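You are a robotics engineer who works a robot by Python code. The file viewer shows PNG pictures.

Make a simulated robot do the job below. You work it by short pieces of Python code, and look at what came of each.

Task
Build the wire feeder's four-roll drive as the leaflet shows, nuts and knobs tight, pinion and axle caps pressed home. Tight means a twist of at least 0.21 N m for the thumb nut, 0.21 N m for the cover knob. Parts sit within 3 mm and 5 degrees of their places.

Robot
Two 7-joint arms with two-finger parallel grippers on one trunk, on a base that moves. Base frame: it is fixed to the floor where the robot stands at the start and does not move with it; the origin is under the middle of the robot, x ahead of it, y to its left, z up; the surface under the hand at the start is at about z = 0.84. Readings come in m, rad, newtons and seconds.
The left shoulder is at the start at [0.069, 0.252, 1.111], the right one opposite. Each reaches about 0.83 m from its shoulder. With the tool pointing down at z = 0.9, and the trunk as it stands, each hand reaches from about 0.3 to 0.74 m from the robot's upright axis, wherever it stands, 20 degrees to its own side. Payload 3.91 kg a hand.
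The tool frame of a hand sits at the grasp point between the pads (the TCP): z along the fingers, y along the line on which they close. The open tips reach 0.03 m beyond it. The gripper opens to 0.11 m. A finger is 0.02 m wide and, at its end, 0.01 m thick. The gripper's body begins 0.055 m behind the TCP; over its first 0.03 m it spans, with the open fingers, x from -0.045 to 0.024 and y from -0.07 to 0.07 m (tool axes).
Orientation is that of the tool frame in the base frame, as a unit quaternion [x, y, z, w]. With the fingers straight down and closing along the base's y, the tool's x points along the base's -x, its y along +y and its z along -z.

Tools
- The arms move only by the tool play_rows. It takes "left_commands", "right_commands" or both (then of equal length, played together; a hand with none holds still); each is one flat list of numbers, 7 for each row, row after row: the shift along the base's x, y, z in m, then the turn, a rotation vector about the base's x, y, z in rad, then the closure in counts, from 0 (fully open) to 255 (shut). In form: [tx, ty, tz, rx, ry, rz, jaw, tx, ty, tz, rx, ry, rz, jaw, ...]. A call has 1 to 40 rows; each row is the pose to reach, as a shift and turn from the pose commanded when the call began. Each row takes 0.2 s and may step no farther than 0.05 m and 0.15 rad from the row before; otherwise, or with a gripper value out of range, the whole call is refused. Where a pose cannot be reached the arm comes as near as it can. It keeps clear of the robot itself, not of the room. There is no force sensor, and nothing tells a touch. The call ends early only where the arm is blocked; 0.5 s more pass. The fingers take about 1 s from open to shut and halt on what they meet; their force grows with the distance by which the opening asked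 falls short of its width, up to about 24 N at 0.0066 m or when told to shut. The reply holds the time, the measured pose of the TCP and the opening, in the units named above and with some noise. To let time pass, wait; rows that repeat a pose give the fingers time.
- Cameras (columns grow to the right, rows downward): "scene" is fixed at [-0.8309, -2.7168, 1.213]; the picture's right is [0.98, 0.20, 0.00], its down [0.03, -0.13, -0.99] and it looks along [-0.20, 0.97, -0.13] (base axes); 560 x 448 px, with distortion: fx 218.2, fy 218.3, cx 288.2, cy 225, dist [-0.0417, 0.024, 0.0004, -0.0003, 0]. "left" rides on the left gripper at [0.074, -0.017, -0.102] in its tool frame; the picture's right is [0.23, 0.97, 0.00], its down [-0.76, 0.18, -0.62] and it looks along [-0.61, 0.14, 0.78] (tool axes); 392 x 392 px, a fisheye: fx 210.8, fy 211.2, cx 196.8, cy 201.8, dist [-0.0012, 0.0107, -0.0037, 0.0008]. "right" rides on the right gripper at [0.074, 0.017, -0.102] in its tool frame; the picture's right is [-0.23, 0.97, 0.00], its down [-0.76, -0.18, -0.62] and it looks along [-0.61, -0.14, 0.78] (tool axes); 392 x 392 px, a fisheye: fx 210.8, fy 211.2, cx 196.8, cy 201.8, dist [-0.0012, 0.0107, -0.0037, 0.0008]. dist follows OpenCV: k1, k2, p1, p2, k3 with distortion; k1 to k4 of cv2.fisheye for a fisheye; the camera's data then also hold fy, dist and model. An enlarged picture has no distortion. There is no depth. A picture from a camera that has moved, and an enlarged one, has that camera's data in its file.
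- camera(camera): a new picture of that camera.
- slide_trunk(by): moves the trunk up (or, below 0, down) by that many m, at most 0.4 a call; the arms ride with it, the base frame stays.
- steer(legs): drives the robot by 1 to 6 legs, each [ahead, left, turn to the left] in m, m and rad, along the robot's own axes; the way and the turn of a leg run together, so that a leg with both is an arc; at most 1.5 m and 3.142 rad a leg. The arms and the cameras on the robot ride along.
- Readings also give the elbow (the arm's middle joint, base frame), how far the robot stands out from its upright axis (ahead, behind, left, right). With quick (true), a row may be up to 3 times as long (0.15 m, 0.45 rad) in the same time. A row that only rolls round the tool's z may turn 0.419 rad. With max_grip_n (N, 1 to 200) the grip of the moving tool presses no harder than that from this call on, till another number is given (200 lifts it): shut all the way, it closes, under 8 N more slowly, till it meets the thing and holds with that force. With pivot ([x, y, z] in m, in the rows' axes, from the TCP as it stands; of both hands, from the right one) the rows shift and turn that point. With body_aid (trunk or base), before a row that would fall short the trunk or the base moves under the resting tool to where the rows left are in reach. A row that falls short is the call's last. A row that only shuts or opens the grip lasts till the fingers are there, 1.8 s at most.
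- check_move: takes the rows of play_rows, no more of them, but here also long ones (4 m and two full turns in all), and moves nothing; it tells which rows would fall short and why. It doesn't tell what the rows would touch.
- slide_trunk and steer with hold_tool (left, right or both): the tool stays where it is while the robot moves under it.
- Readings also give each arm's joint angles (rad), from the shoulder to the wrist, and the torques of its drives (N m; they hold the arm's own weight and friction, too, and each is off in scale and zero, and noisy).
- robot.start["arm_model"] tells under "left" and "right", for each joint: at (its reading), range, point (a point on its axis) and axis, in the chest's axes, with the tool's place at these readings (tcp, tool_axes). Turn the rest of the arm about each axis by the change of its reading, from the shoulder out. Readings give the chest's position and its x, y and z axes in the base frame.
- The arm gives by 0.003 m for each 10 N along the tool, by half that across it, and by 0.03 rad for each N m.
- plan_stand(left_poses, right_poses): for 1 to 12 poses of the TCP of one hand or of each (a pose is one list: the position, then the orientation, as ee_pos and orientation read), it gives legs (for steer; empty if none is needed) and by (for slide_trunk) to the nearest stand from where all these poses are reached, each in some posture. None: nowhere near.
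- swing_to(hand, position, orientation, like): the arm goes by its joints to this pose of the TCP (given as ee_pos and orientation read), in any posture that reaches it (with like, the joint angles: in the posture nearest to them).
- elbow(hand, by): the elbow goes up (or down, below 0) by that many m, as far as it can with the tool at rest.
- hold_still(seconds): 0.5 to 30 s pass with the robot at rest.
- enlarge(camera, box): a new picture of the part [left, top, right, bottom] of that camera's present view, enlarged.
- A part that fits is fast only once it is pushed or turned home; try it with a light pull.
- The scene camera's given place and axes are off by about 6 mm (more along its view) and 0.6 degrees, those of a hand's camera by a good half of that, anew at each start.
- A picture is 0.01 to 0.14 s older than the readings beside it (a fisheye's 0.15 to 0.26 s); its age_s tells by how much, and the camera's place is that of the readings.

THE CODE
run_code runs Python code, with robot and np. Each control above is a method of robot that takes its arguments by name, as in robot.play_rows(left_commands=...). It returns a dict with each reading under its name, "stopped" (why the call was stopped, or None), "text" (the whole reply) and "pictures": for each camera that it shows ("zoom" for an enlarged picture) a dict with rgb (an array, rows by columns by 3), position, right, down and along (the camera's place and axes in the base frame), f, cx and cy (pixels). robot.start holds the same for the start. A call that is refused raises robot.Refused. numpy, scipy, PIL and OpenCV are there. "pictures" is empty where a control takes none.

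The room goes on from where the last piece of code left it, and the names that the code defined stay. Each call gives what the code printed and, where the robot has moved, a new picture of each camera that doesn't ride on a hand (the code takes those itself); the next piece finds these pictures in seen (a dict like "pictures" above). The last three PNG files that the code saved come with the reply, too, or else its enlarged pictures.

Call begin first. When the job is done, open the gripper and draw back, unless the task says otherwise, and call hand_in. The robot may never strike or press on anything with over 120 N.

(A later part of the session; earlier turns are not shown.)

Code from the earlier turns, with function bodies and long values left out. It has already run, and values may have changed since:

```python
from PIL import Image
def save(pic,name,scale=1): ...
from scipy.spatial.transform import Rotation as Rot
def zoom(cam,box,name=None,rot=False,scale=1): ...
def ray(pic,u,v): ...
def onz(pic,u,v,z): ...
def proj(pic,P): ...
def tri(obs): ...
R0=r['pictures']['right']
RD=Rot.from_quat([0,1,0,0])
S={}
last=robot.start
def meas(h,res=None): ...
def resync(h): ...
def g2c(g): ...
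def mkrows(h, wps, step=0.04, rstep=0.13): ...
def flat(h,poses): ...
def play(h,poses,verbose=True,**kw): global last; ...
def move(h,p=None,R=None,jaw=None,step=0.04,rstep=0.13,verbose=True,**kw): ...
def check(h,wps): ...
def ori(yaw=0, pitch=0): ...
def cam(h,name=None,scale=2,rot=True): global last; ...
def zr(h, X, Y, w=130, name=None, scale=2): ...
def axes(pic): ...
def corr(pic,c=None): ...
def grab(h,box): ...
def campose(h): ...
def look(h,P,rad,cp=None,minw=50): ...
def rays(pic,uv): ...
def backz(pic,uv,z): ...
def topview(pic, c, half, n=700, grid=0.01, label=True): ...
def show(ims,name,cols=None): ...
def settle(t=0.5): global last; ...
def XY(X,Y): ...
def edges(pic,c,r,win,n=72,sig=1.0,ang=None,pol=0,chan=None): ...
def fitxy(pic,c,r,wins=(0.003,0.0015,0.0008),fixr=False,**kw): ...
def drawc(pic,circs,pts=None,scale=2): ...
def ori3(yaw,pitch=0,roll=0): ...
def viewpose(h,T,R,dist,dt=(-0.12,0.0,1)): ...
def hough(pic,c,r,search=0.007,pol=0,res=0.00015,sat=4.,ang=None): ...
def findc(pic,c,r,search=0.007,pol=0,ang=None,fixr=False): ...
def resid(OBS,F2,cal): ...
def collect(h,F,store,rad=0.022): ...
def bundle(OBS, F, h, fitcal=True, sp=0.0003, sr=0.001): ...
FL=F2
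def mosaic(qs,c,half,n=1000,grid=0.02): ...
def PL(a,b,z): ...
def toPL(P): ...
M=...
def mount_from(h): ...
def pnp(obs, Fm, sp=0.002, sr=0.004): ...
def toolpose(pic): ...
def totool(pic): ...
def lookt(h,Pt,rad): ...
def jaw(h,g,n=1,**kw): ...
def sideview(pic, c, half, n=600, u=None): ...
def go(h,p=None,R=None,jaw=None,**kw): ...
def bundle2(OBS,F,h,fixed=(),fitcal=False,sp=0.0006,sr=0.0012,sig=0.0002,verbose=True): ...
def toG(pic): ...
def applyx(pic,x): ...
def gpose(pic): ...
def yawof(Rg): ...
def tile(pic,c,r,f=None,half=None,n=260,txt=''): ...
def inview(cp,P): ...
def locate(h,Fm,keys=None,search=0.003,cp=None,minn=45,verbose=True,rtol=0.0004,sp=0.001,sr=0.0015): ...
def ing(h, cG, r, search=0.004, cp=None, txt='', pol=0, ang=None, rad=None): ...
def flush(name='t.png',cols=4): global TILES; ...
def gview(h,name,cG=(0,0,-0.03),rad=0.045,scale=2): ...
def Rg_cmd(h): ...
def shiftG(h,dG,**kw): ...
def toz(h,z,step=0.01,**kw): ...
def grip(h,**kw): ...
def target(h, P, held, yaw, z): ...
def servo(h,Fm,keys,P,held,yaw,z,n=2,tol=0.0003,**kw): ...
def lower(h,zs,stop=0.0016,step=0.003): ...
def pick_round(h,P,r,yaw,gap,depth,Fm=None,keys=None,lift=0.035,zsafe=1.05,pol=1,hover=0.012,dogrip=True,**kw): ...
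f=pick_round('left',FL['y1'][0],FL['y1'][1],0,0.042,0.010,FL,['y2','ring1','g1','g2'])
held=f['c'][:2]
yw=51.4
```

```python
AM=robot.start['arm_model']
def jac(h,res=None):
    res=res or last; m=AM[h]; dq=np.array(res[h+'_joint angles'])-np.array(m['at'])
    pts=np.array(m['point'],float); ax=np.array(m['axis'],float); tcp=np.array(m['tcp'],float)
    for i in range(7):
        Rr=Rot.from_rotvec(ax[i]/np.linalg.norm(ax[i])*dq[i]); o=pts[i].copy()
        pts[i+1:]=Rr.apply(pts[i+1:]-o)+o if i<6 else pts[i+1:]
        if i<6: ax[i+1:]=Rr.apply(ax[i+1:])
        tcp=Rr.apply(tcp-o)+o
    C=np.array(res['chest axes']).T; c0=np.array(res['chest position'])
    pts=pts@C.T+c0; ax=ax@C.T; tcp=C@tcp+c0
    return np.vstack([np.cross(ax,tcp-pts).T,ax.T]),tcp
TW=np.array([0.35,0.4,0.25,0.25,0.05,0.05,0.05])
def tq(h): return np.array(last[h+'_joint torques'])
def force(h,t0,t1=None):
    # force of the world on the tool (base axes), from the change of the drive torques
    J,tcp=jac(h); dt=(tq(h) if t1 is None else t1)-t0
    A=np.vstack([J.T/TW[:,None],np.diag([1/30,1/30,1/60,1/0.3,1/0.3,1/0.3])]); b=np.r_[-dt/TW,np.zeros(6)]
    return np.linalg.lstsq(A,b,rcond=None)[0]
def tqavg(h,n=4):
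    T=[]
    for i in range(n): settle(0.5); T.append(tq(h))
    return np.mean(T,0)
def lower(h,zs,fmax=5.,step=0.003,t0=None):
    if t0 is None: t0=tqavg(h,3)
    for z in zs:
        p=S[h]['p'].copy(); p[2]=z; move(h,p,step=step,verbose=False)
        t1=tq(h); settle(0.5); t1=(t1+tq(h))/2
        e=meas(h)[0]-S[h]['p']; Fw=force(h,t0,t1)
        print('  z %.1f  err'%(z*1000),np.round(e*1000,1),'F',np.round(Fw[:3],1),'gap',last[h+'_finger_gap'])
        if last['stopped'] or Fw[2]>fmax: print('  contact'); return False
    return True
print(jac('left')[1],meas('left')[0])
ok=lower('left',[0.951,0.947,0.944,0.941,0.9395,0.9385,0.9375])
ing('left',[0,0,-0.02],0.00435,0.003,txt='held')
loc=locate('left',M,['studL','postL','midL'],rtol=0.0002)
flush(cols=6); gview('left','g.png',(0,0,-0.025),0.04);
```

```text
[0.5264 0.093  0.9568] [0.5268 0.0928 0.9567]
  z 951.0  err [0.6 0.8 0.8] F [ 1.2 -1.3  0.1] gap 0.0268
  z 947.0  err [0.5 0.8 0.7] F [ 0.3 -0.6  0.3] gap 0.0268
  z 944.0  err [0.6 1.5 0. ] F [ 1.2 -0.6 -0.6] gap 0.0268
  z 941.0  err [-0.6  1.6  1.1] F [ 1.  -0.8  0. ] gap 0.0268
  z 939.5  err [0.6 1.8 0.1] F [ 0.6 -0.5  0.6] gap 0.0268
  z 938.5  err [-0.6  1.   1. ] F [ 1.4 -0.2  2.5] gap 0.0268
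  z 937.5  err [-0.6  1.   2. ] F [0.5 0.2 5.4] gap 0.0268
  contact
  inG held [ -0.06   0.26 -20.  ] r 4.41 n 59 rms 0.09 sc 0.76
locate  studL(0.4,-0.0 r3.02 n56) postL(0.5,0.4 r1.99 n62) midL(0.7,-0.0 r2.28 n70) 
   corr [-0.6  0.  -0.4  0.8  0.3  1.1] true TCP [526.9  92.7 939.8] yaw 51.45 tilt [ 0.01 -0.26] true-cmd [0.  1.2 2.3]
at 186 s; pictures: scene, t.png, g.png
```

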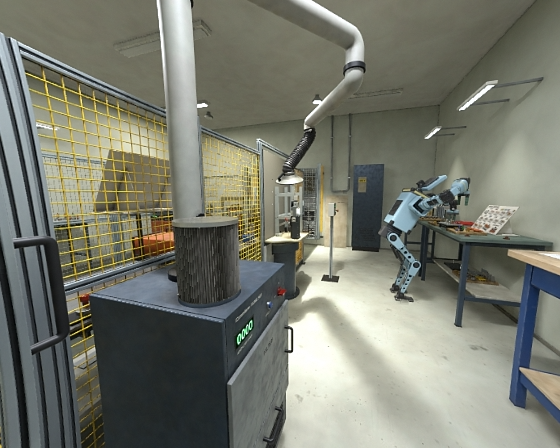

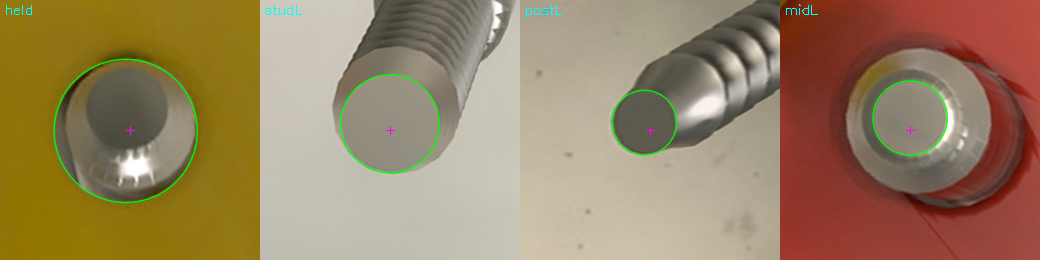

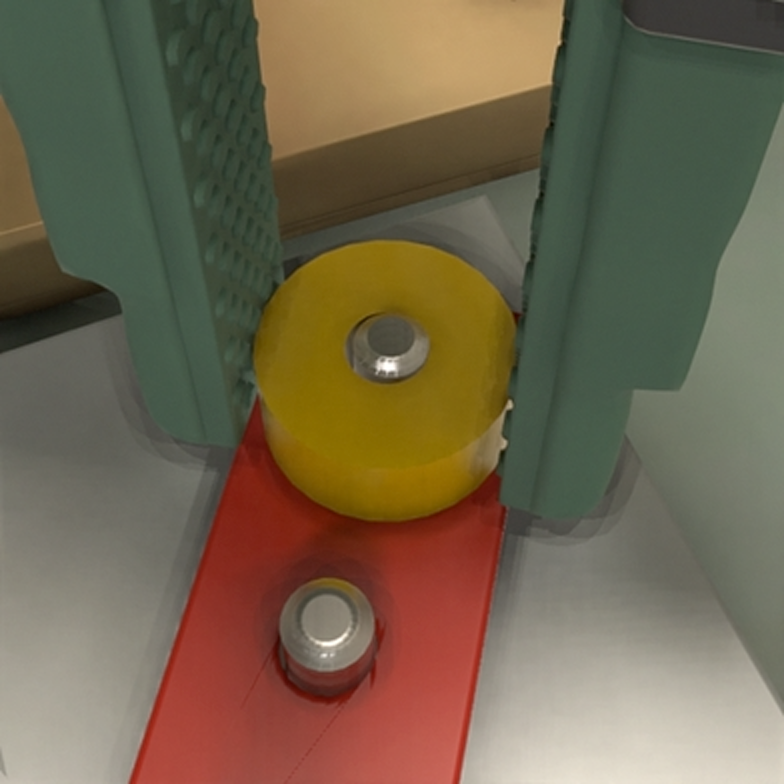

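```python
def release(h,gap,zup,zsafe=1.06,name=None,zt=-0.06,rad=0.05):
    jaw(h,gap,2,verbose=False); toz(h,zup,0.01,verbose=False); settle(0.5)
    im=gview(h,name,(0,0,zt),rad,1 if name is None else 2); toz(h,zsafe,0.04,verbose=False); return im
toz('left',0.9392); im1=release('left',0.042,0.975)
f=pick_round('left',FL['y2'][0],FL['y2'][1],30,0.042,0.010,FL,['ring2','ring1','pr1','g1'])
fo=ing('left',[0,0,-0.02],0.014,0.002,txt='outer')
assert 0.025<last['left_finger_gap']<0.029
held=f['c'][:2]; yw=-58
toz('left',1.06,0.04)
go('left',target('left',M['outR'][0],held,yw,1.06),ori(yw))
toz('left',0.968,0.02)
loc=servo('left',M,['studL','studR','postR','midR'],M['outR'][0],held,yw,0.968,n=2,rtol=0.0002)
flush(cols=7); show([im1,gview('left',None,(-0.01,0,-0.045),0.06,1)],'g.png')
```

```text
left at [0.5263 0.0923 0.9395] err mm [-0.6  0.9  0.3] rot err deg [ 0.15 -0.05  0.05] gap 0.0268
locate: nothing found
  inG hover [ -1.3   -1.35 -42.39] r 4.35 n 68 rms 0.07 sc 0.55
left at [0.4467 0.3349 0.9023] err mm [ 0.2  1.6 -0.5] rot err deg [ 0.06 -0.22 -0.09] gap 0.0418
  inG down [  0.29  -0.16 -20.  ] r 4.36 n 71 rms 0.03 sc 0.59
gripped, gap 0.0267
left at [0.4449 0.3356 0.938 ] err mm [-1.6  2.3  0.2] rot err deg [ 0.01 -0.47 -0.34] gap 0.0267
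  inG held [  0.21   0.22 -20.  ] r 4.34 n 62 rms 0.02 sc 0.49
  inG outer [  0.2    0.24 -20.  ] r 13.85 n 64 rms 0.05 sc 0.71
left at [0.4452 0.3334 1.0604] err mm [-1.3  0.1  0.4] rot err deg [ 0.01 -0.47 -0.34] gap 0.0267
left at [ 0.5151 -0.071   1.0591] err mm [-2.3  2.4 -0.9] rot err deg [-0.11 -0.2  -0.25] gap 0.0267
left at [ 0.5159 -0.0729  0.968 ] err mm [-1.5  0.5  0. ] rot err deg [-0.27 -0.25 -0.15] gap 0.0267
locate  studR(-1.0,0.9 r2.99 n72) postR(-1.1,0.3 r2.00 n72) 
   corr [ 0.7 -0.9 -0.8 -0.3 -0.4 -0.4] true TCP [516.7 -72.8 968.6] yaw -58.13 tilt [-0.3   0.19] true-cmd [-0.7  0.6  0.6]
   need mm [ 0.71 -0.57 -0.63] yaw 0.13
locate  studR(-1.9,0.6 r2.94 n69) postR(-1.6,1.3 r1.96 n72) 
   corr [ 2.1 -0.6  1.1 -0.2 -0.4 -0.3] true TCP [517.9 -73.6 967.6] yaw -58.12 tilt [-0.31  0.28] true-cmd [-0.3  0.4  0.3]
   need mm [-0.45  0.17  0.35] yaw 0.12
locate  studR(-0.6,0.8 r2.98 n72) postR(-0.7,0.3 r1.99 n72) 
   corr [ 0.5 -0.8 -0.6 -0.3 -0.4 -0.5] true TCP [517.7 -72.7 968.5] yaw -58.17 tilt [-0.3   0.09] true-cmd [0.  1.1 0.8]
   need mm [-0.27 -0.71 -0.52] yaw 0.17
at 208 s; pictures: scene, t.png, g.png
```

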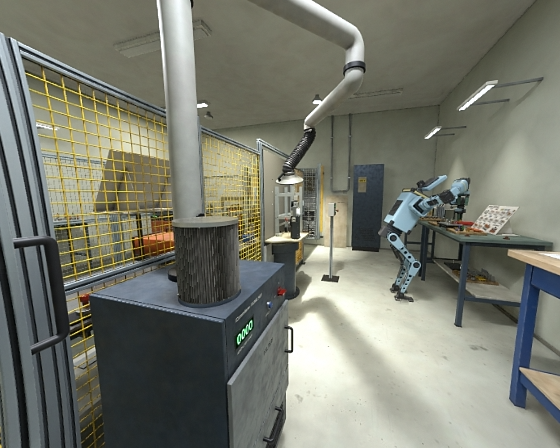

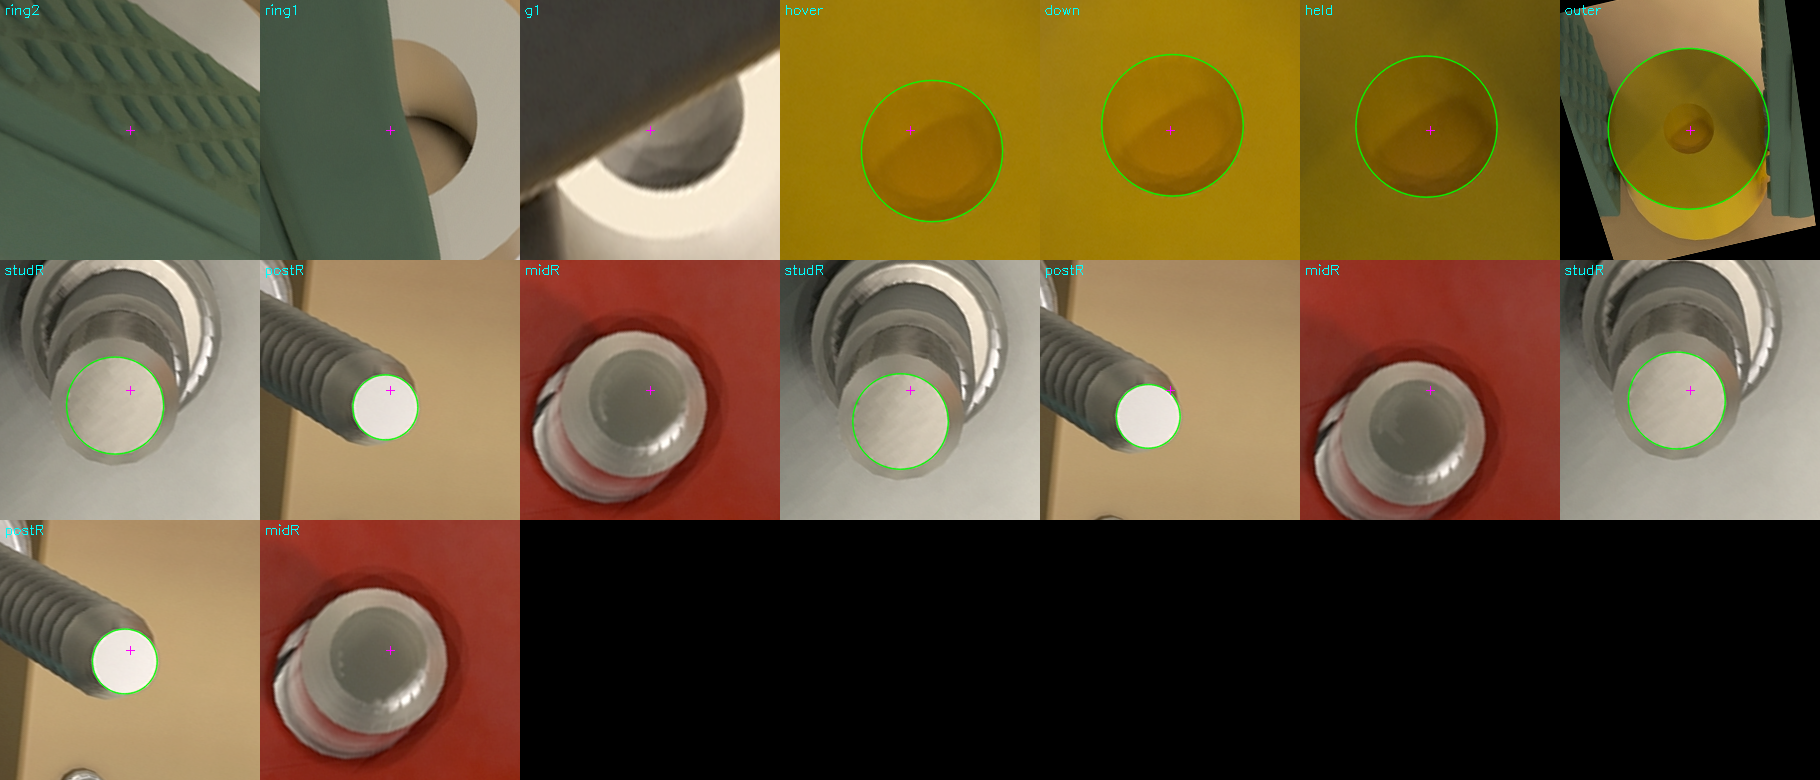

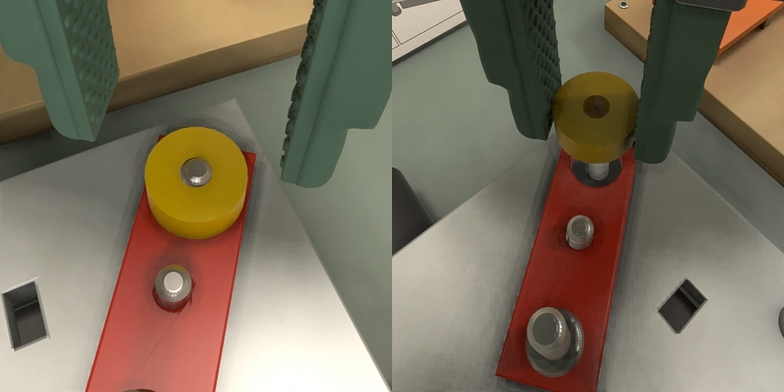

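```python
go('left',S['left']['p']+[-0.0001,-0.0003,0],verbose=False)
ok=lower('left',[0.961,0.957,0.951,0.947,0.944,0.941,0.9395,0.9385,0.9375],fmax=4)
ing('left',[0,0,-0.02],0.00435,0.003,txt='held')
loc=locate('left',M,['studR','postR'],rtol=0.0002)
flush(cols=6); gview('left','g.png',(0,0,-0.025),0.04);
```

```text
z 961.0  err [-1.7  1.2 -1.1] F [0.1 0.  0.3] gap 0.0267
  z 957.0  err [-0.2  0.6 -1.1] F [ 0.8 -0.3  0.2] gap 0.0267
  z 951.0  err [ 0.5  1.8 -0.5] F [-0.6  0.5  0. ] gap 0.0267
  z 947.0  err [-0.7  1.6  0. ] F [0.2 0.4 0.2] gap 0.0267
  z 944.0  err [-1.   1.2  2.3] F [-0.   0.8  4.7] gap 0.0267
  contact
  inG held [  0.21   0.22 -20.  ] r 4.35 n 69 rms 0.05 sc 0.62
locate  studR(-1.2,0.8 r2.95 n60) postR(-1.0,1.2 r1.99 n72) 
   corr [ 1.3 -0.8  0.5 -0.2 -0.2 -0.2] true TCP [517.3 -73.1 946.3] yaw -58.12 tilt [-0.42  0.27] true-cmd [-0.3  1.   2.3]
at 216 s; pictures: scene, t.png, g.png
```

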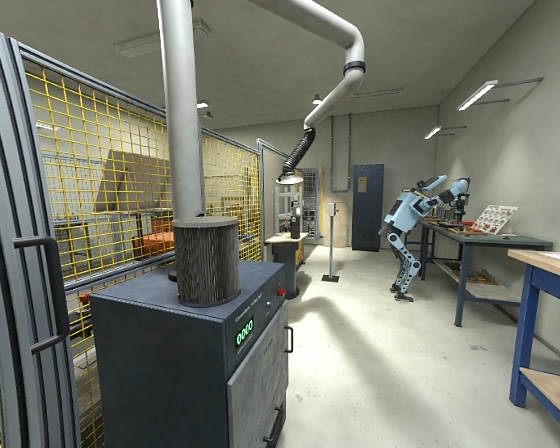

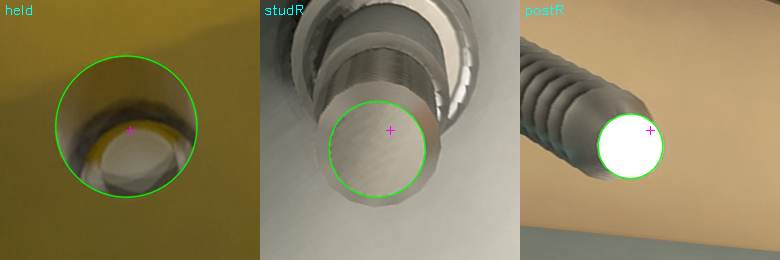

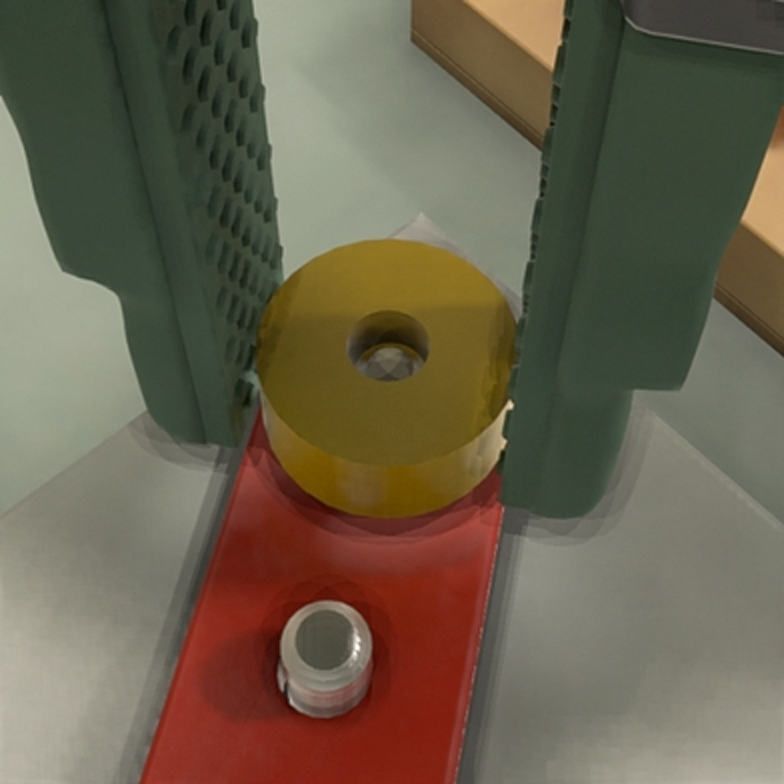

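```python
def wiggle(h,r=0.0007,turns=1,n=8,dz=0.0):
    p0=S[h]['p'].copy(); Rg=Rg_cmd(h); ps=[]
    N=n*turns
    for i in range(N):
        a=2*np.pi*i/n+np.pi/2; ps.append((p0+Rg@np.array([r*np.cos(a),r*np.sin(a),0])+[0,0,dz*(i+1)/N],S[h]['R'],S[h]['jaw']))
    ps.append((p0+[0,0,dz],S[h]['R'],S[h]['jaw'])); play(h,ps,verbose=False)
toz('left',0.949,verbose=False); toz('left',0.9475,verbose=False); t0=tqavg('left')
toz('left',0.9435,0.002,verbose=False); wiggle('left',0.0009,2); print(force('left',t0,tqavg('left',2))[:3],meas('left')[0])
ok=lower('left',[0.942,0.9405,0.9395,0.9385,0.9375],fmax=5,t0=t0)
loc=locate('left',M,['studR','postR'],rtol=0.0002)
flush(cols=6); gview('left','g.png',(0,0,-0.025),0.04);
```

```text
[-1.6251  0.9159 -0.7202] [ 0.518  -0.0736  0.9429]
  z 942.0  err [0.1 0.8 0.9] F [-0.4 -0.2 -0.1] gap 0.0267
  z 940.5  err [-0.7  0.8 -0.9] F [-1.1  0.3 -0.7] gap 0.0267
  z 939.5  err [-1.4  0.5  0.2] F [-0.7  0.  -0.2] gap 0.0267
  z 938.5  err [-1.4  0.5  1.2] F [-0.9  0.1  3. ] gap 0.0267
  z 937.5  err [-1.4  0.5  2.2] F [-1.6  1.   5.1] gap 0.0267
  contact
locate  studR(0.6,-0.0 r2.99 n53) postR(0.5,-0.4 r2.00 n72) 
   corr [-0.7  0.  -0.4  0.1  0.2  0.1] true TCP [517.3 -73.3 940.3] yaw -57.65 tilt [-0.37  0.34] true-cmd [-0.3  0.8  2.8]
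at 229 s; pictures: scene, t.png, g.png
```

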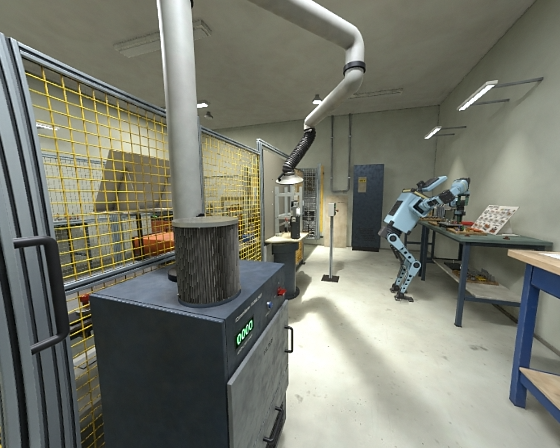

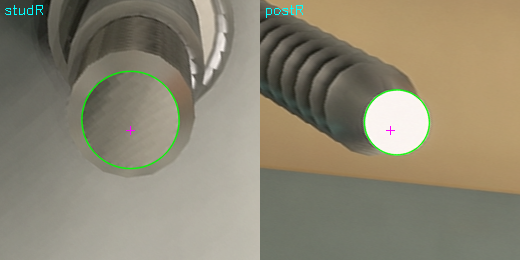

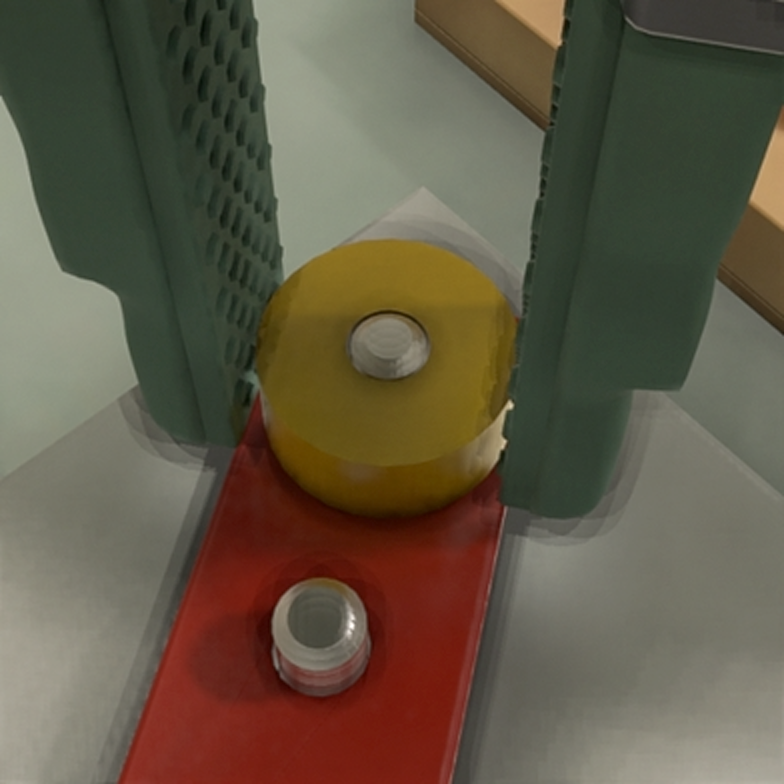

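```python
toz('left',0.9392,verbose=False); im1=release('left',0.042,0.975,name='g.png')
for n,uv in dict(blue=(415,288),black=(370,291),green=(328,300),cap1=(322,320),cap2=(270,237),nut1=(316,242),nut2=(240,313),k1=(384,242),k2=(228,266),cL=(422,360),cR=(252,380)).items():
    P=onz(R0,uv[0]/2,uv[1]/2,0.885); print(n,P,check('left',[([P[0],P[1],1.05],ori(-30),0),([P[0],P[1],0.9],None,0)])[:150])
print(last['text'])
```

```text
blue [ 0.4696 -0.1951  0.885 ] left hand would fall short: row 1, 2, 3, 4 (row 1: the arm would meet the robot's body; short by 0.018 m and 0.07 rad; no clear posture reaches the la
black [ 0.4629 -0.2377  0.885 ] left hand would fall short: row 1, 2, 3, 4 (row 1: the arm would meet the robot's body; short by 0.042 m and 0.122 rad; no clear posture reaches the l
green [ 0.462 -0.28   0.885] left hand would fall short: row 1, 2, 3, 4, 5 (row 1: the arm would meet the robot's body; short by 0.028 m and 0.07 rad; no clear posture reaches the
cap1 [ 0.4816 -0.2926  0.885 ] left hand would fall short: row 1, 2, 3, 4, 5 (row 1: the arm would meet the robot's body; short by 0.034 m and 0.07 rad; no clear posture reaches the
cap2 [ 0.385  -0.3135  0.885 ] left hand would fall short: row 1, 2, 3, 4, 5 (row 1: the arm would meet the robot's body; short by 0.034 m and 0.052 rad; no clear posture reaches th
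nut1 [ 0.4023 -0.2732  0.885 ] left hand would fall short: row 1, 2, 3, 4, 5 (row 1: the arm would meet the robot's body; short by 0.019 m and 0.035 rad; no clear posture reaches th
nut2 [ 0.4509 -0.3733  0.885 ] left hand would fall short: row 1, 2, 3, 4, 5, 6 (row 1: the arm would meet the robot's body; short by 0.035 m and 0.052 rad; no clear posture reaches
k1 [ 0.4181 -0.2129  0.885 ] left hand would fall short: row 1, 2, 3, 4 (row 1: the arm would meet the robot's body; short by 0.02 m and 0.052 rad; no clear posture reaches the la
k2 [ 0.3994 -0.3648  0.885 ] left hand would fall short: row 1, 2, 3, 4, 5, 6 (row 1: the arm would meet the robot's body; short by 0.028 m and 0.035 rad; no clear posture reaches
cL [ 0.5518 -0.2044  0.885 ] left hand would fall short: row 1, 2, 3, 4 (row 1: the arm would meet the robot's body; short by 0.034 m and 0.122 rad; no clear posture reaches the l
cR [ 0.5325 -0.3954  0.885 ] left hand would fall short: row 1, 2, 3, 4, 5, 6 (row 1: the arm would meet the robot's body; short by 0.045 m and 0.052 rad; no clear posture reaches
clock: 232.5
left_ee_pos: [0.5171, -0.0729, 1.0613]
left_orientation: [0.483, 0.876, -0.001, 0.002]
left_finger_gap: 0.0417
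left_joint angles: [2.407, -0.056, -1.587, 1.147, 1.88, -1.667, 0.209]
left_joint torques: [20.42, 1.5, 6.7, -1.73, 0.27, -0.03, 0.0]
left_elbow: [0.3863, 0.2036, 1.2118]
right_ee_pos: [0.3644, -0.3952, 1.1492]
right_orientation: [0.0, 1.0, 0.001, 0.002]
right_finger_gap: 0.1098
right_joint angles: [2.981, 1.292, -1.831, 1.977, -1.086, 2.014, -2.375]
right_joint torques: [11.39, -9.57, 4.21, -2.05, -0.04, 0.01, -0.05]
right_elbow: [0.1511, -0.5604, 1.1963]
left joints allow a turn about the tool's z of: [3.142, -2.967]
trunk travel left (down, up): [-0.373, 0.141]
robot x, y, heading: [-0.0006, -0.0016, 0.003]
stands out: [0.577, 0.301, 0.31, 0.634]
chest position: [0.0517, 0.0012, 1.116]
chest axes: [[0.8714, 0.0, -0.4906], [0.0, 1.0, 0.0], [0.4906, 0.0, 0.8714]]
at 233 s; pictures: scene, g.png
```

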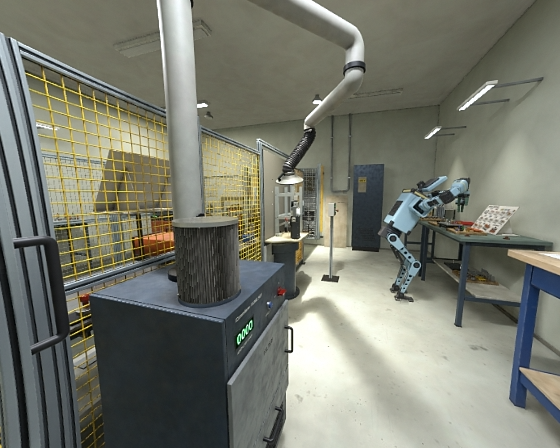

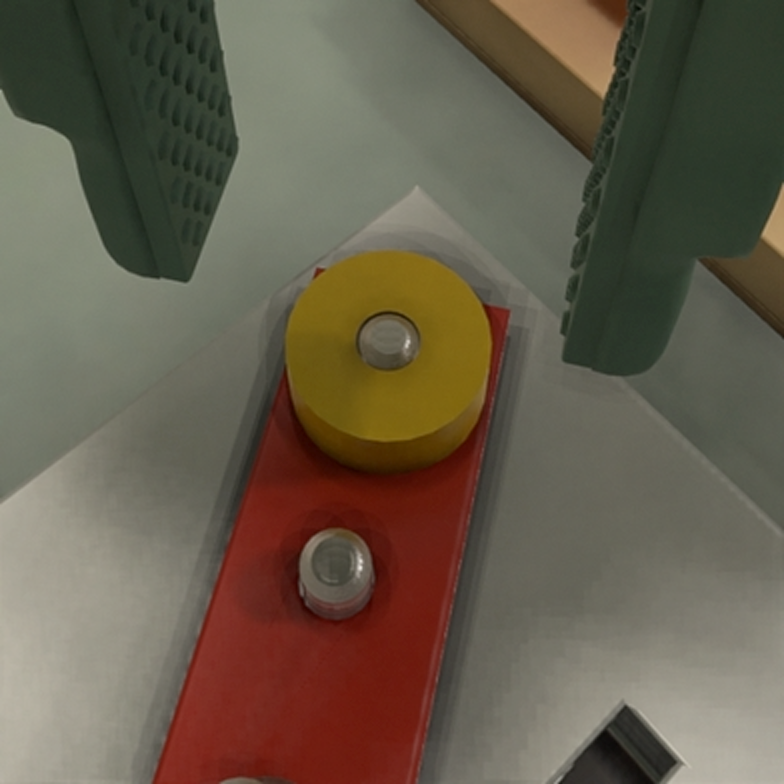

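```python
FQ={k:[np.array(v[0]),v[1]] for k,v in M.items() if k in('studL','studR','postL','postR')}
FQ.update(bushL=[PL(74.6,83.3,919.6),0.01395],bushR=[PL(74.6,-83.3,919.6),0.01395],axL=[PL(40,34.1,935),0.0028],axR=[PL(40,-34.1,935),0.0028],shaft=[np.array(M['shaft'][0]),0.00285])
FS=dict(slotL=[PL(20,72,899.6),0],slotM=[PL(20,0,899.6),0],slotR=[PL(20,-72,899.6),0])
QV=[]
for P in ([0.545,-0.04,1.05],[0.545,0.03,1.05],[0.545,0.10,1.05],[0.58,0.05,1.05],[0.58,0.0,1.05],[0.50,0.03,1.05]):
    go('left',P,RD,0,verbose=False); collect('left',{**FQ,**FS},QV,0.019)
    if P[1]==-0.04:
        cp=campose('left'); q=look('left',[0.463,-0.235,0.885],0.06,cp); Image.fromarray(q['rgb'][::-1,::-1].astype(np.uint8)).resize((784,784),Image.LANCZOS).save('b.png')
OQ=[]
for i,d in enumerate(QV):
    s=''
    for k in FQ:
        f=findc(d[k],FQ[k][0],FQ[k][1],0.002) if k in d else None
        good=f is not None and f['n']>52 and f['rms']<0.1 and abs(f['r']-FQ[k][1])<0.0002
        if good: OQ.append((i,k,d[k],f['e'][:,:2]))
        s+=' %s:%s'%(k,None if f is None else '%d/%.2f/%.2f'%(f['n'],f['r']*1000,f['rms']))
    print(i,s)
cnt={k:sum(o[1]==k for o in OQ) for k in FQ}; print(cnt)
_,FQ2=bundle2(OQ,FQ,'left',fixed=('studL','studR','postL','postR'))
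for k in FQ2: print(k,toPL(FQ2[k][0]))
ims=[]
for i in (0,1,2):
    d=QV[i]; ob=[(k,q,e) for j,k,q,e in OQ if j==i]; x=pnp(ob,FQ2)
    k=['slotR','slotM','slotL'][i]; ims.append(topview(applyx(d[k],x),FS[k][0],0.014,560,grid=0.002)); print(k,FS[k][0])
show(ims,'a.png')
```

```text
0  studL:72/2.93/0.05 studR:72/2.96/0.03 postL:59/1.97/0.09 postR:61/2.00/0.02 bushL:69/13.91/0.06 bushR:71/13.94/0.04 axL:69/3.47/0.05 axR:72/2.88/0.03 shaft:63/2.75/0.07
1  studL:72/2.98/0.03 studR:72/2.99/0.02 postL:60/2.00/0.08 postR:None bushL:67/13.98/0.06 bushR:71/13.94/0.06 axL:72/2.88/0.03 axR:72/2.97/0.06 shaft:66/2.92/0.06
2  studL:72/2.98/0.03 studR:49/3.17/0.13 postL:53/2.01/0.03 postR:72/1.98/0.07 bushL:72/14.00/0.05 bushR:71/13.99/0.08 axL:72/2.92/0.03 axR:53/3.32/0.12 shaft:52/3.25/0.11
3  studL:61/3.20/0.11 studR:None postL:50/2.31/0.12 postR:None bushL:70/14.01/0.05 bushR:71/13.97/0.06 axL:72/2.90/0.04 axR:69/3.04/0.12 shaft:None
4  studL:59/3.11/0.10 studR:None postL:54/1.91/0.09 postR:None bushL:66/13.95/0.05 bushR:70/13.95/0.04 axL:68/2.94/0.08 axR:72/2.92/0.03 shaft:None
5  studL:57/2.95/0.07 studR:72/3.00/0.03 postL:69/1.94/0.03 postR:67/2.00/0.06 bushL:70/13.90/0.05 bushR:69/13.90/0.05 axL:59/3.35/0.06 axR:68/2.96/0.09 shaft:72/2.89/0.03
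{'studL': 5, 'studR': 3, 'postL': 5, 'postR': 3, 'bushL': 6, 'bushR': 6, 'axL': 4, 'axR': 4, 'shaft': 3}
view errs [[-0.3, 0.6, -0.6, -0.5, -0.6, 1.3], [-0.1, 0.3, -0.1, 0.0, -1.8, 0.7], [-0.3, 0.3, 0.4, -0.1, -0.5, 0.7], [0.2, 0.1, 0.3, -0.3, 0.9, -0.9], [-0.3, 0.2, -0.4, 0.2, 0.8, 0.2], [-0.2, 1.3, -0.1, -0.5, 0.6, 0.1]]
axL [490.05  45.82 935.87] 2.9
axR [486.35 -22.37 935.86] 2.94
bushL [526.8   93.05 919.41] 14.0
bushR [517.99 -73.71 919.64] 13.97
postL [443.49 110.48 978.65] 1.96
postR [432.55 -81.46 978.69] 2.0
shaft [431.14  14.9  925.61] 2.87
studL [449.94  47.96 944.09] 2.99
studR [446.09 -20.08 944.05] 2.99
axL [ 40.1574  34.2289 935.8737]
axR [ 40.3525 -34.0632 935.8603]
bushL [ 74.1451  83.4787 919.4112]
bushR [ 74.8641 -83.5199 919.6368]
postL [-10.0234  96.1251 978.655 ]
postR [ -9.9961 -96.1254 978.6888]
shaft [-16.8987  -0.0033 925.6076]
studL [ -0.0135  34.0746 944.0878]
studR [  0.0195 -34.0708 944.0541]
slotR [ 0.4639 -0.0591  0.8996]
slotM [0.468  0.0128 0.8996]
slotL [0.4721 0.0847 0.8996]
at 245 s; pictures: scene, b.png, a.png
```

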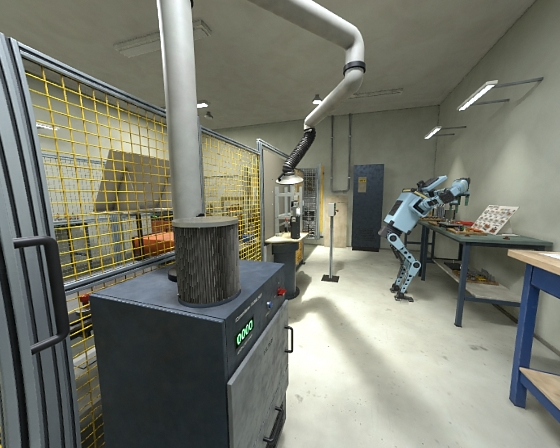

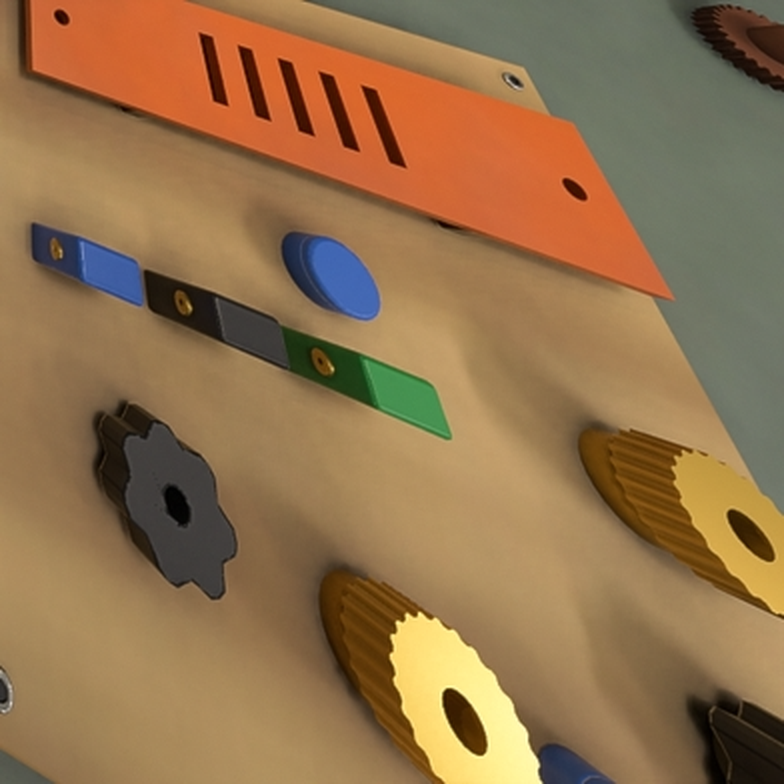

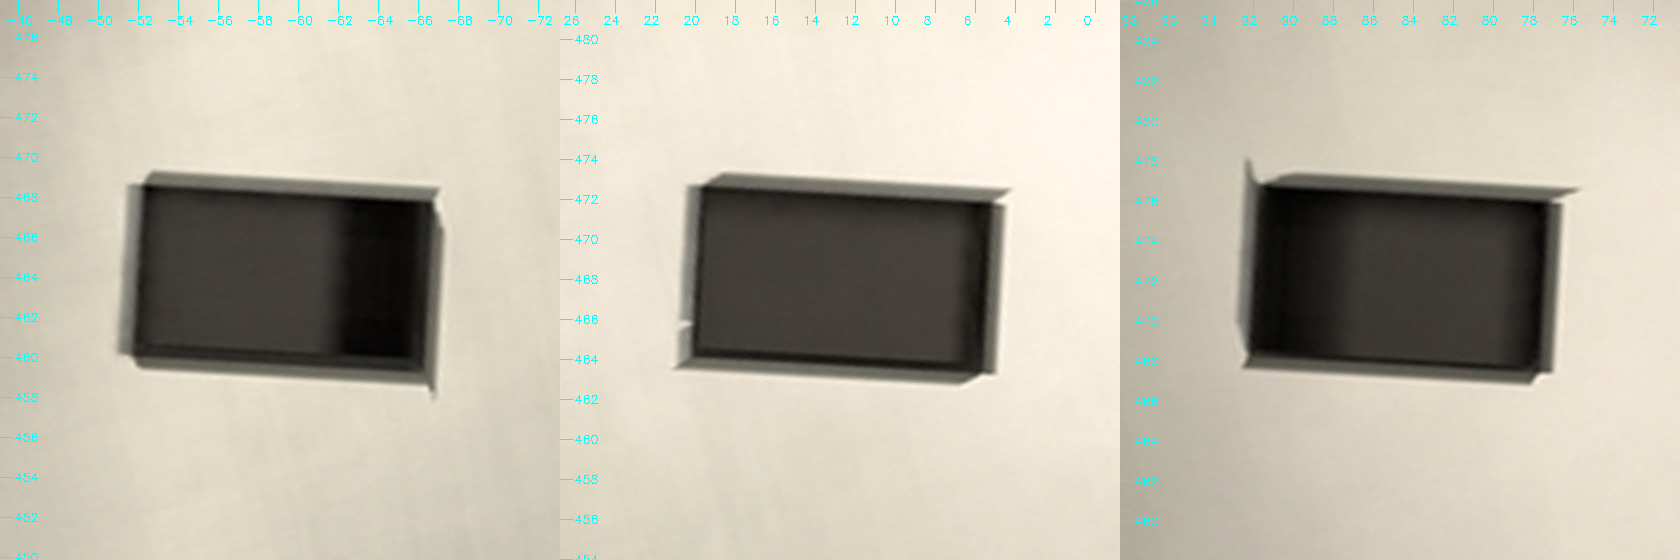

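```python
for k in ('bushL','bushR','axL','axR','shaft'): M[k]=(FQ2[k][0],FQ2[k][1])
SL=dict(R=np.array([0.46395,-0.05925,0.8996]),M=np.array([0.46805,0.0127,0.8996]),L=np.array([0.47215,0.08465,0.8996]))
PARKL=[0.48,0.36,1.10]
go('left',[0.50,0.20,1.10],RD); go('left',PARKL,RD)
resync('right')
print(check('right',[([0.52,-0.28,1.07],RD,0)]))
go('right',[0.52,-0.28,1.07],RD,0); settle(1.0); print(last['text'])
cam('right','r.png'); cp=campose('right')
qs=[look('right',np.array([0.48,-0.29,0.88])+[dx,dy,0],0.085,cp) for dx in (0.055,-0.055) for dy in (0.065,-0.065)]
show([mosaic(qs,np.array([0.48,-0.29,0.885]),0.15,1000)],'a.png'); print(cp['position'])
```

```text
left at [0.4977 0.2018 1.0994] err mm [-2.3  1.8 -0.6] rot err deg [-0.23 -0.46 -0.23] gap 0.1097
left at [0.4791 0.3608 1.0993] err mm [-0.9  0.8 -0.7] rot err deg [-0.23 -0.46 -0.23] gap 0.1097
every row is in reach
right at [ 0.5218 -0.2803  1.0693] err mm [ 1.8 -0.3 -0.7] rot err deg [ 0.11  0.11 -0.  ] gap 0.1098
clock: 250.7
left_ee_pos: [0.4788, 0.3611, 1.0997]
left_orientation: [0.001, 1.0, 0.0, 0.003]
left_finger_gap: 0.1097
left_joint angles: [2.604, 1.063, -1.721, 1.737, 1.873, -1.829, 0.693]
left_joint torques: [15.11, -6.26, 7.76, -1.72, 0.32, 0.04, -0.04]
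left_elbow: [0.2358, 0.5282, 1.2009]
right_ee_pos: [0.522, -0.2802, 1.0695]
right_orientation: [0.0, 1.0, 0.001, -0.001]
right_finger_gap: 0.1098
right_joint angles: [2.527, 0.841, -1.758, 1.658, -1.258, 1.696, -2.332]
right_joint torques: [22.32, -3.26, 5.24, -1.48, 0.02, 0.05, -0.02]
right_elbow: [0.292, -0.481, 1.2122]
trunk travel left (down, up): [-0.373, 0.141]
robot x, y, heading: [-0.0006, -0.0016, 0.003]
stands out: [0.573, 0.3, 0.599, 0.553]
chest position: [0.052, 0.0003, 1.1192]
chest axes: [[0.8745, 0.0, -0.485], [0.0, 1.0, 0.0], [0.485, 0.0, 0.8745]]
[ 0.4467 -0.2638  1.1716]
at 251 s; pictures: scene, r.png, a.png
```

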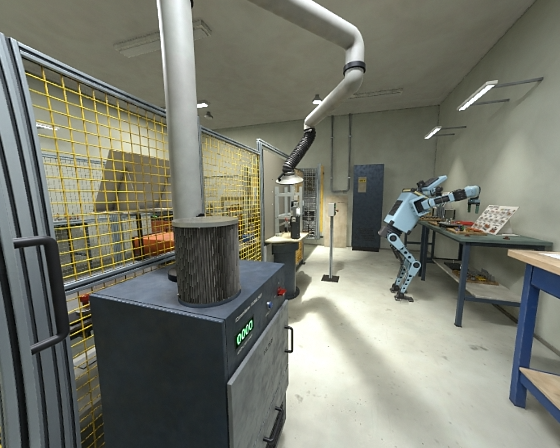

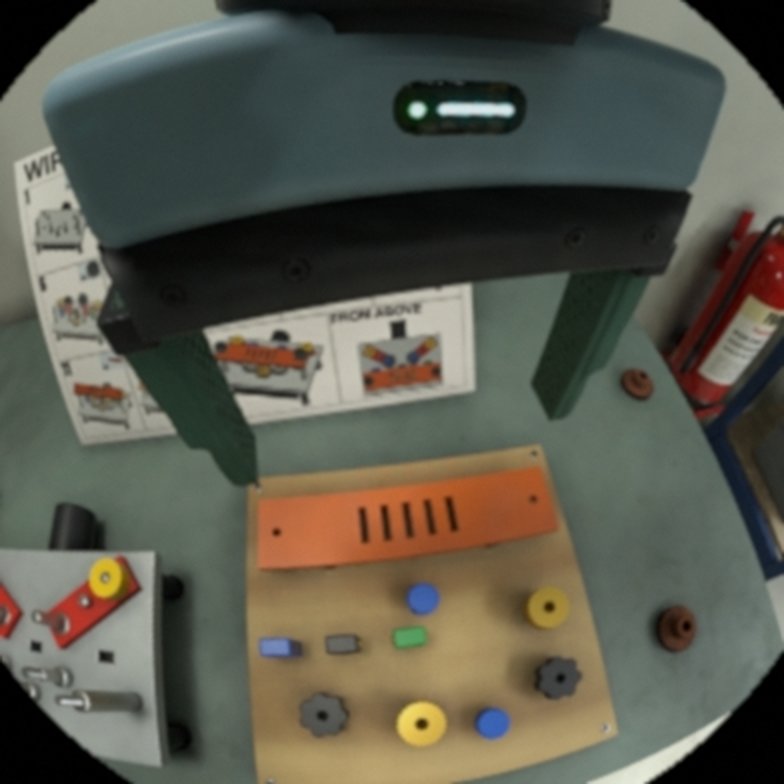

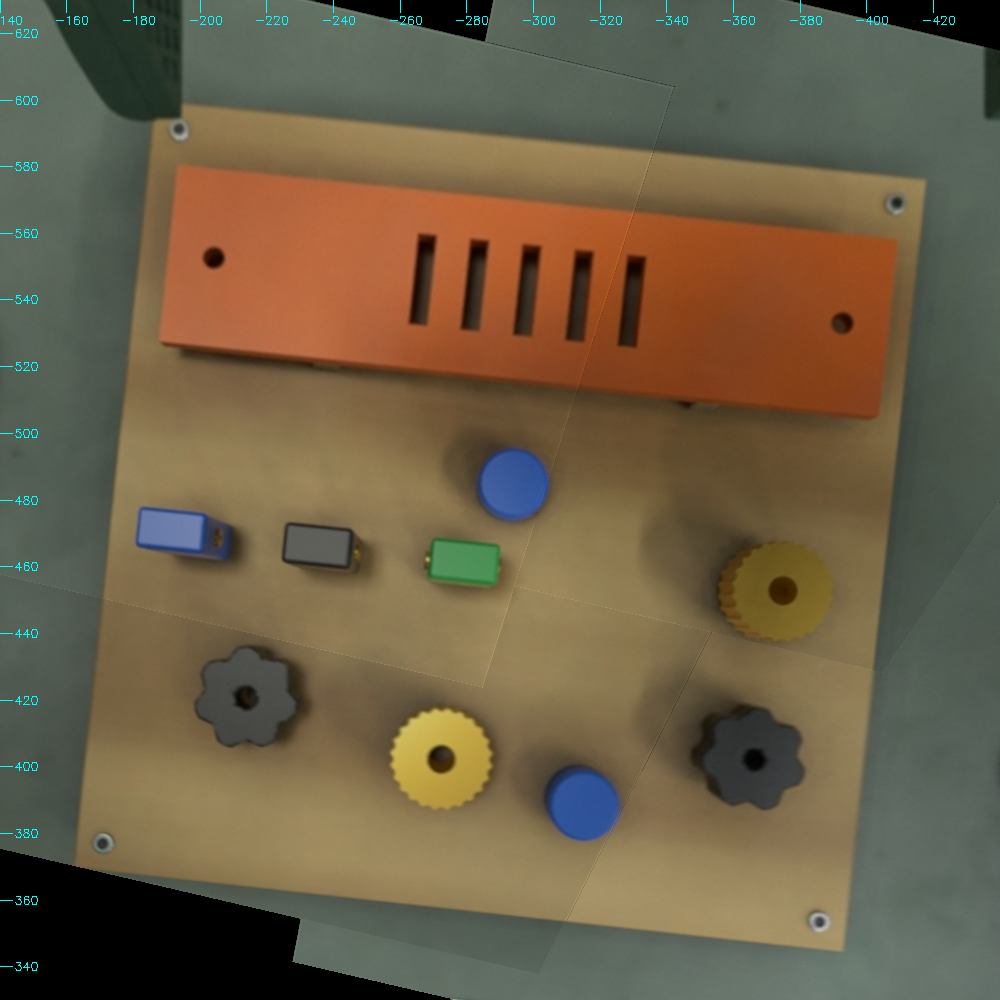

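```python
FR=dict(cL=[np.array([0.5528,-0.2040,0.881]),0.0033],cR=[np.array([0.5335,-0.3935,0.881]),0.0033],nut1=[np.array([0.402,-0.2724,0.888]),0.0043],nut2=[np.array([0.4528,-0.374,0.888]),0.0043],
        k1=[np.array([0.4205,-0.214,0.885]),0.0033],k2=[np.array([0.402,-0.3663,0.885]),0.0033],cap1=[np.array([0.485,-0.294,0.877]),0.0105],cap2=[np.array([0.388,-0.316,0.877]),0.0105])
T=[0.46,-0.295,0.885]; RV=[]; RVc=[]
plan=[(viewpose('right',T,ori3(*v),0.25),v) for v in [(0,0,0),(0,22,0),(0,-12,0),(0,0,20),(0,0,-20),(50,0,0),(100,0,0),(0,0,0),(-50,0,0)]]
plan+=[(np.array(P),(0,0,0)) for P in ([0.46,-0.25,1.02],[0.46,-0.35,1.01],[0.55,-0.35,1.01],[0.55,-0.25,1.02],[0.50,-0.30,1.12],[0.48,-0.30,0.98])]
for P,v in plan:
    try: go('right',P,ori3(*v))
    except RuntimeError as e: print(v,P,str(e)[:200]); continue
    collect('right',FR,RV,0.02); RVc.append((P,v,meas('right')[0]))
ims=[]
for d in RV:
    for k in FR: ims.append(topview(d[k],FR[k][0],0.016,120,grid=0) if k in d else np.zeros((120,120,3),np.uint8))
show(ims,'a.png',16)
```

```text
right at [ 0.5038 -0.3119  1.0299] err mm [-0.4  0.1 -1.3] rot err deg [0.11 0.   0.  ] gap 0.1098
right at [ 0.4468 -0.313   1.0366] err mm [ 0.6 -1.  -0.5] rot err deg [-0.2   0.1  -0.16] gap 0.1098
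right at [ 0.5335 -0.3131  1.0192] err mm [-0.1 -1.1  0.4] rot err deg [ 0.1   0.06 -0.13] gap 0.1098
right at [ 0.5042 -0.3623  1.0164] err mm [-0.  -1.3 -0.2] rot err deg [-0.19 -0.11 -0.02] gap 0.1098
right at [ 0.5053 -0.2618  1.0295] err mm [ 1.1 -0.8  1.3] rot err deg [ 0.08 -0.13 -0.09] gap 0.1098
(50, 0, 0) [ 0.5014 -0.2721  1.0312] NOT IN REACH: right hand would fall short: row 4 (row 4: joint 7 at its end (1 is at the shoulder); short by 0.001 m and 0.087 rad; another posture of the arm reaches the last pose; with body_aid the 
(100, 0, 0) [ 0.4691 -0.2485  1.0312] NOT IN REACH: right hand would fall short: row 4, 5, 6 (row 4: joint 7 at its end (1 is at the shoulder); short by 0.005 m and 0.227 rad; another posture of the arm reaches the last pose; with body_ai
right at [ 0.5049 -0.3135  1.0312] err mm [ 0.7 -1.5 -0. ] rot err deg [-0.23  0.23  0.11] gap 0.1098
right at [ 0.476  -0.3413  1.0319] err mm [ 0.6 -1.5  0.7] rot err deg [-0.1   0.05 -0.31] gap 0.1098
right at [ 0.4608 -0.2504  1.0186] err mm [ 0.8 -0.4 -1.4] rot err deg [0.   0.   0.11] gap 0.1098
right at [ 0.4594 -0.3521  1.0104] err mm [-0.6 -2.1  0.4] rot err deg [ 0.11  0.11 -0.11] gap 0.1098
right at [ 0.5531 -0.3504  1.0097] err mm [ 3.1 -0.4 -0.3] rot err deg [ 0.    0.23 -0.11] gap 0.1098
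right at [ 0.5511 -0.2505  1.0203] err mm [ 1.1 -0.5  0.3] rot err deg [-0.23  0.   -0.23] gap 0.1098
right at [ 0.5005 -0.3022  1.1191] err mm [ 0.5 -2.2 -0.9] rot err deg [ 0.   -0.11 -0.11] gap 0.1098
right at [ 0.4811 -0.3014  0.9804] err mm [ 1.1 -1.4  0.4] rot err deg [-0.11  0.   -0.11] gap 0.1098
at 280 s; pictures: scene, a.png
```

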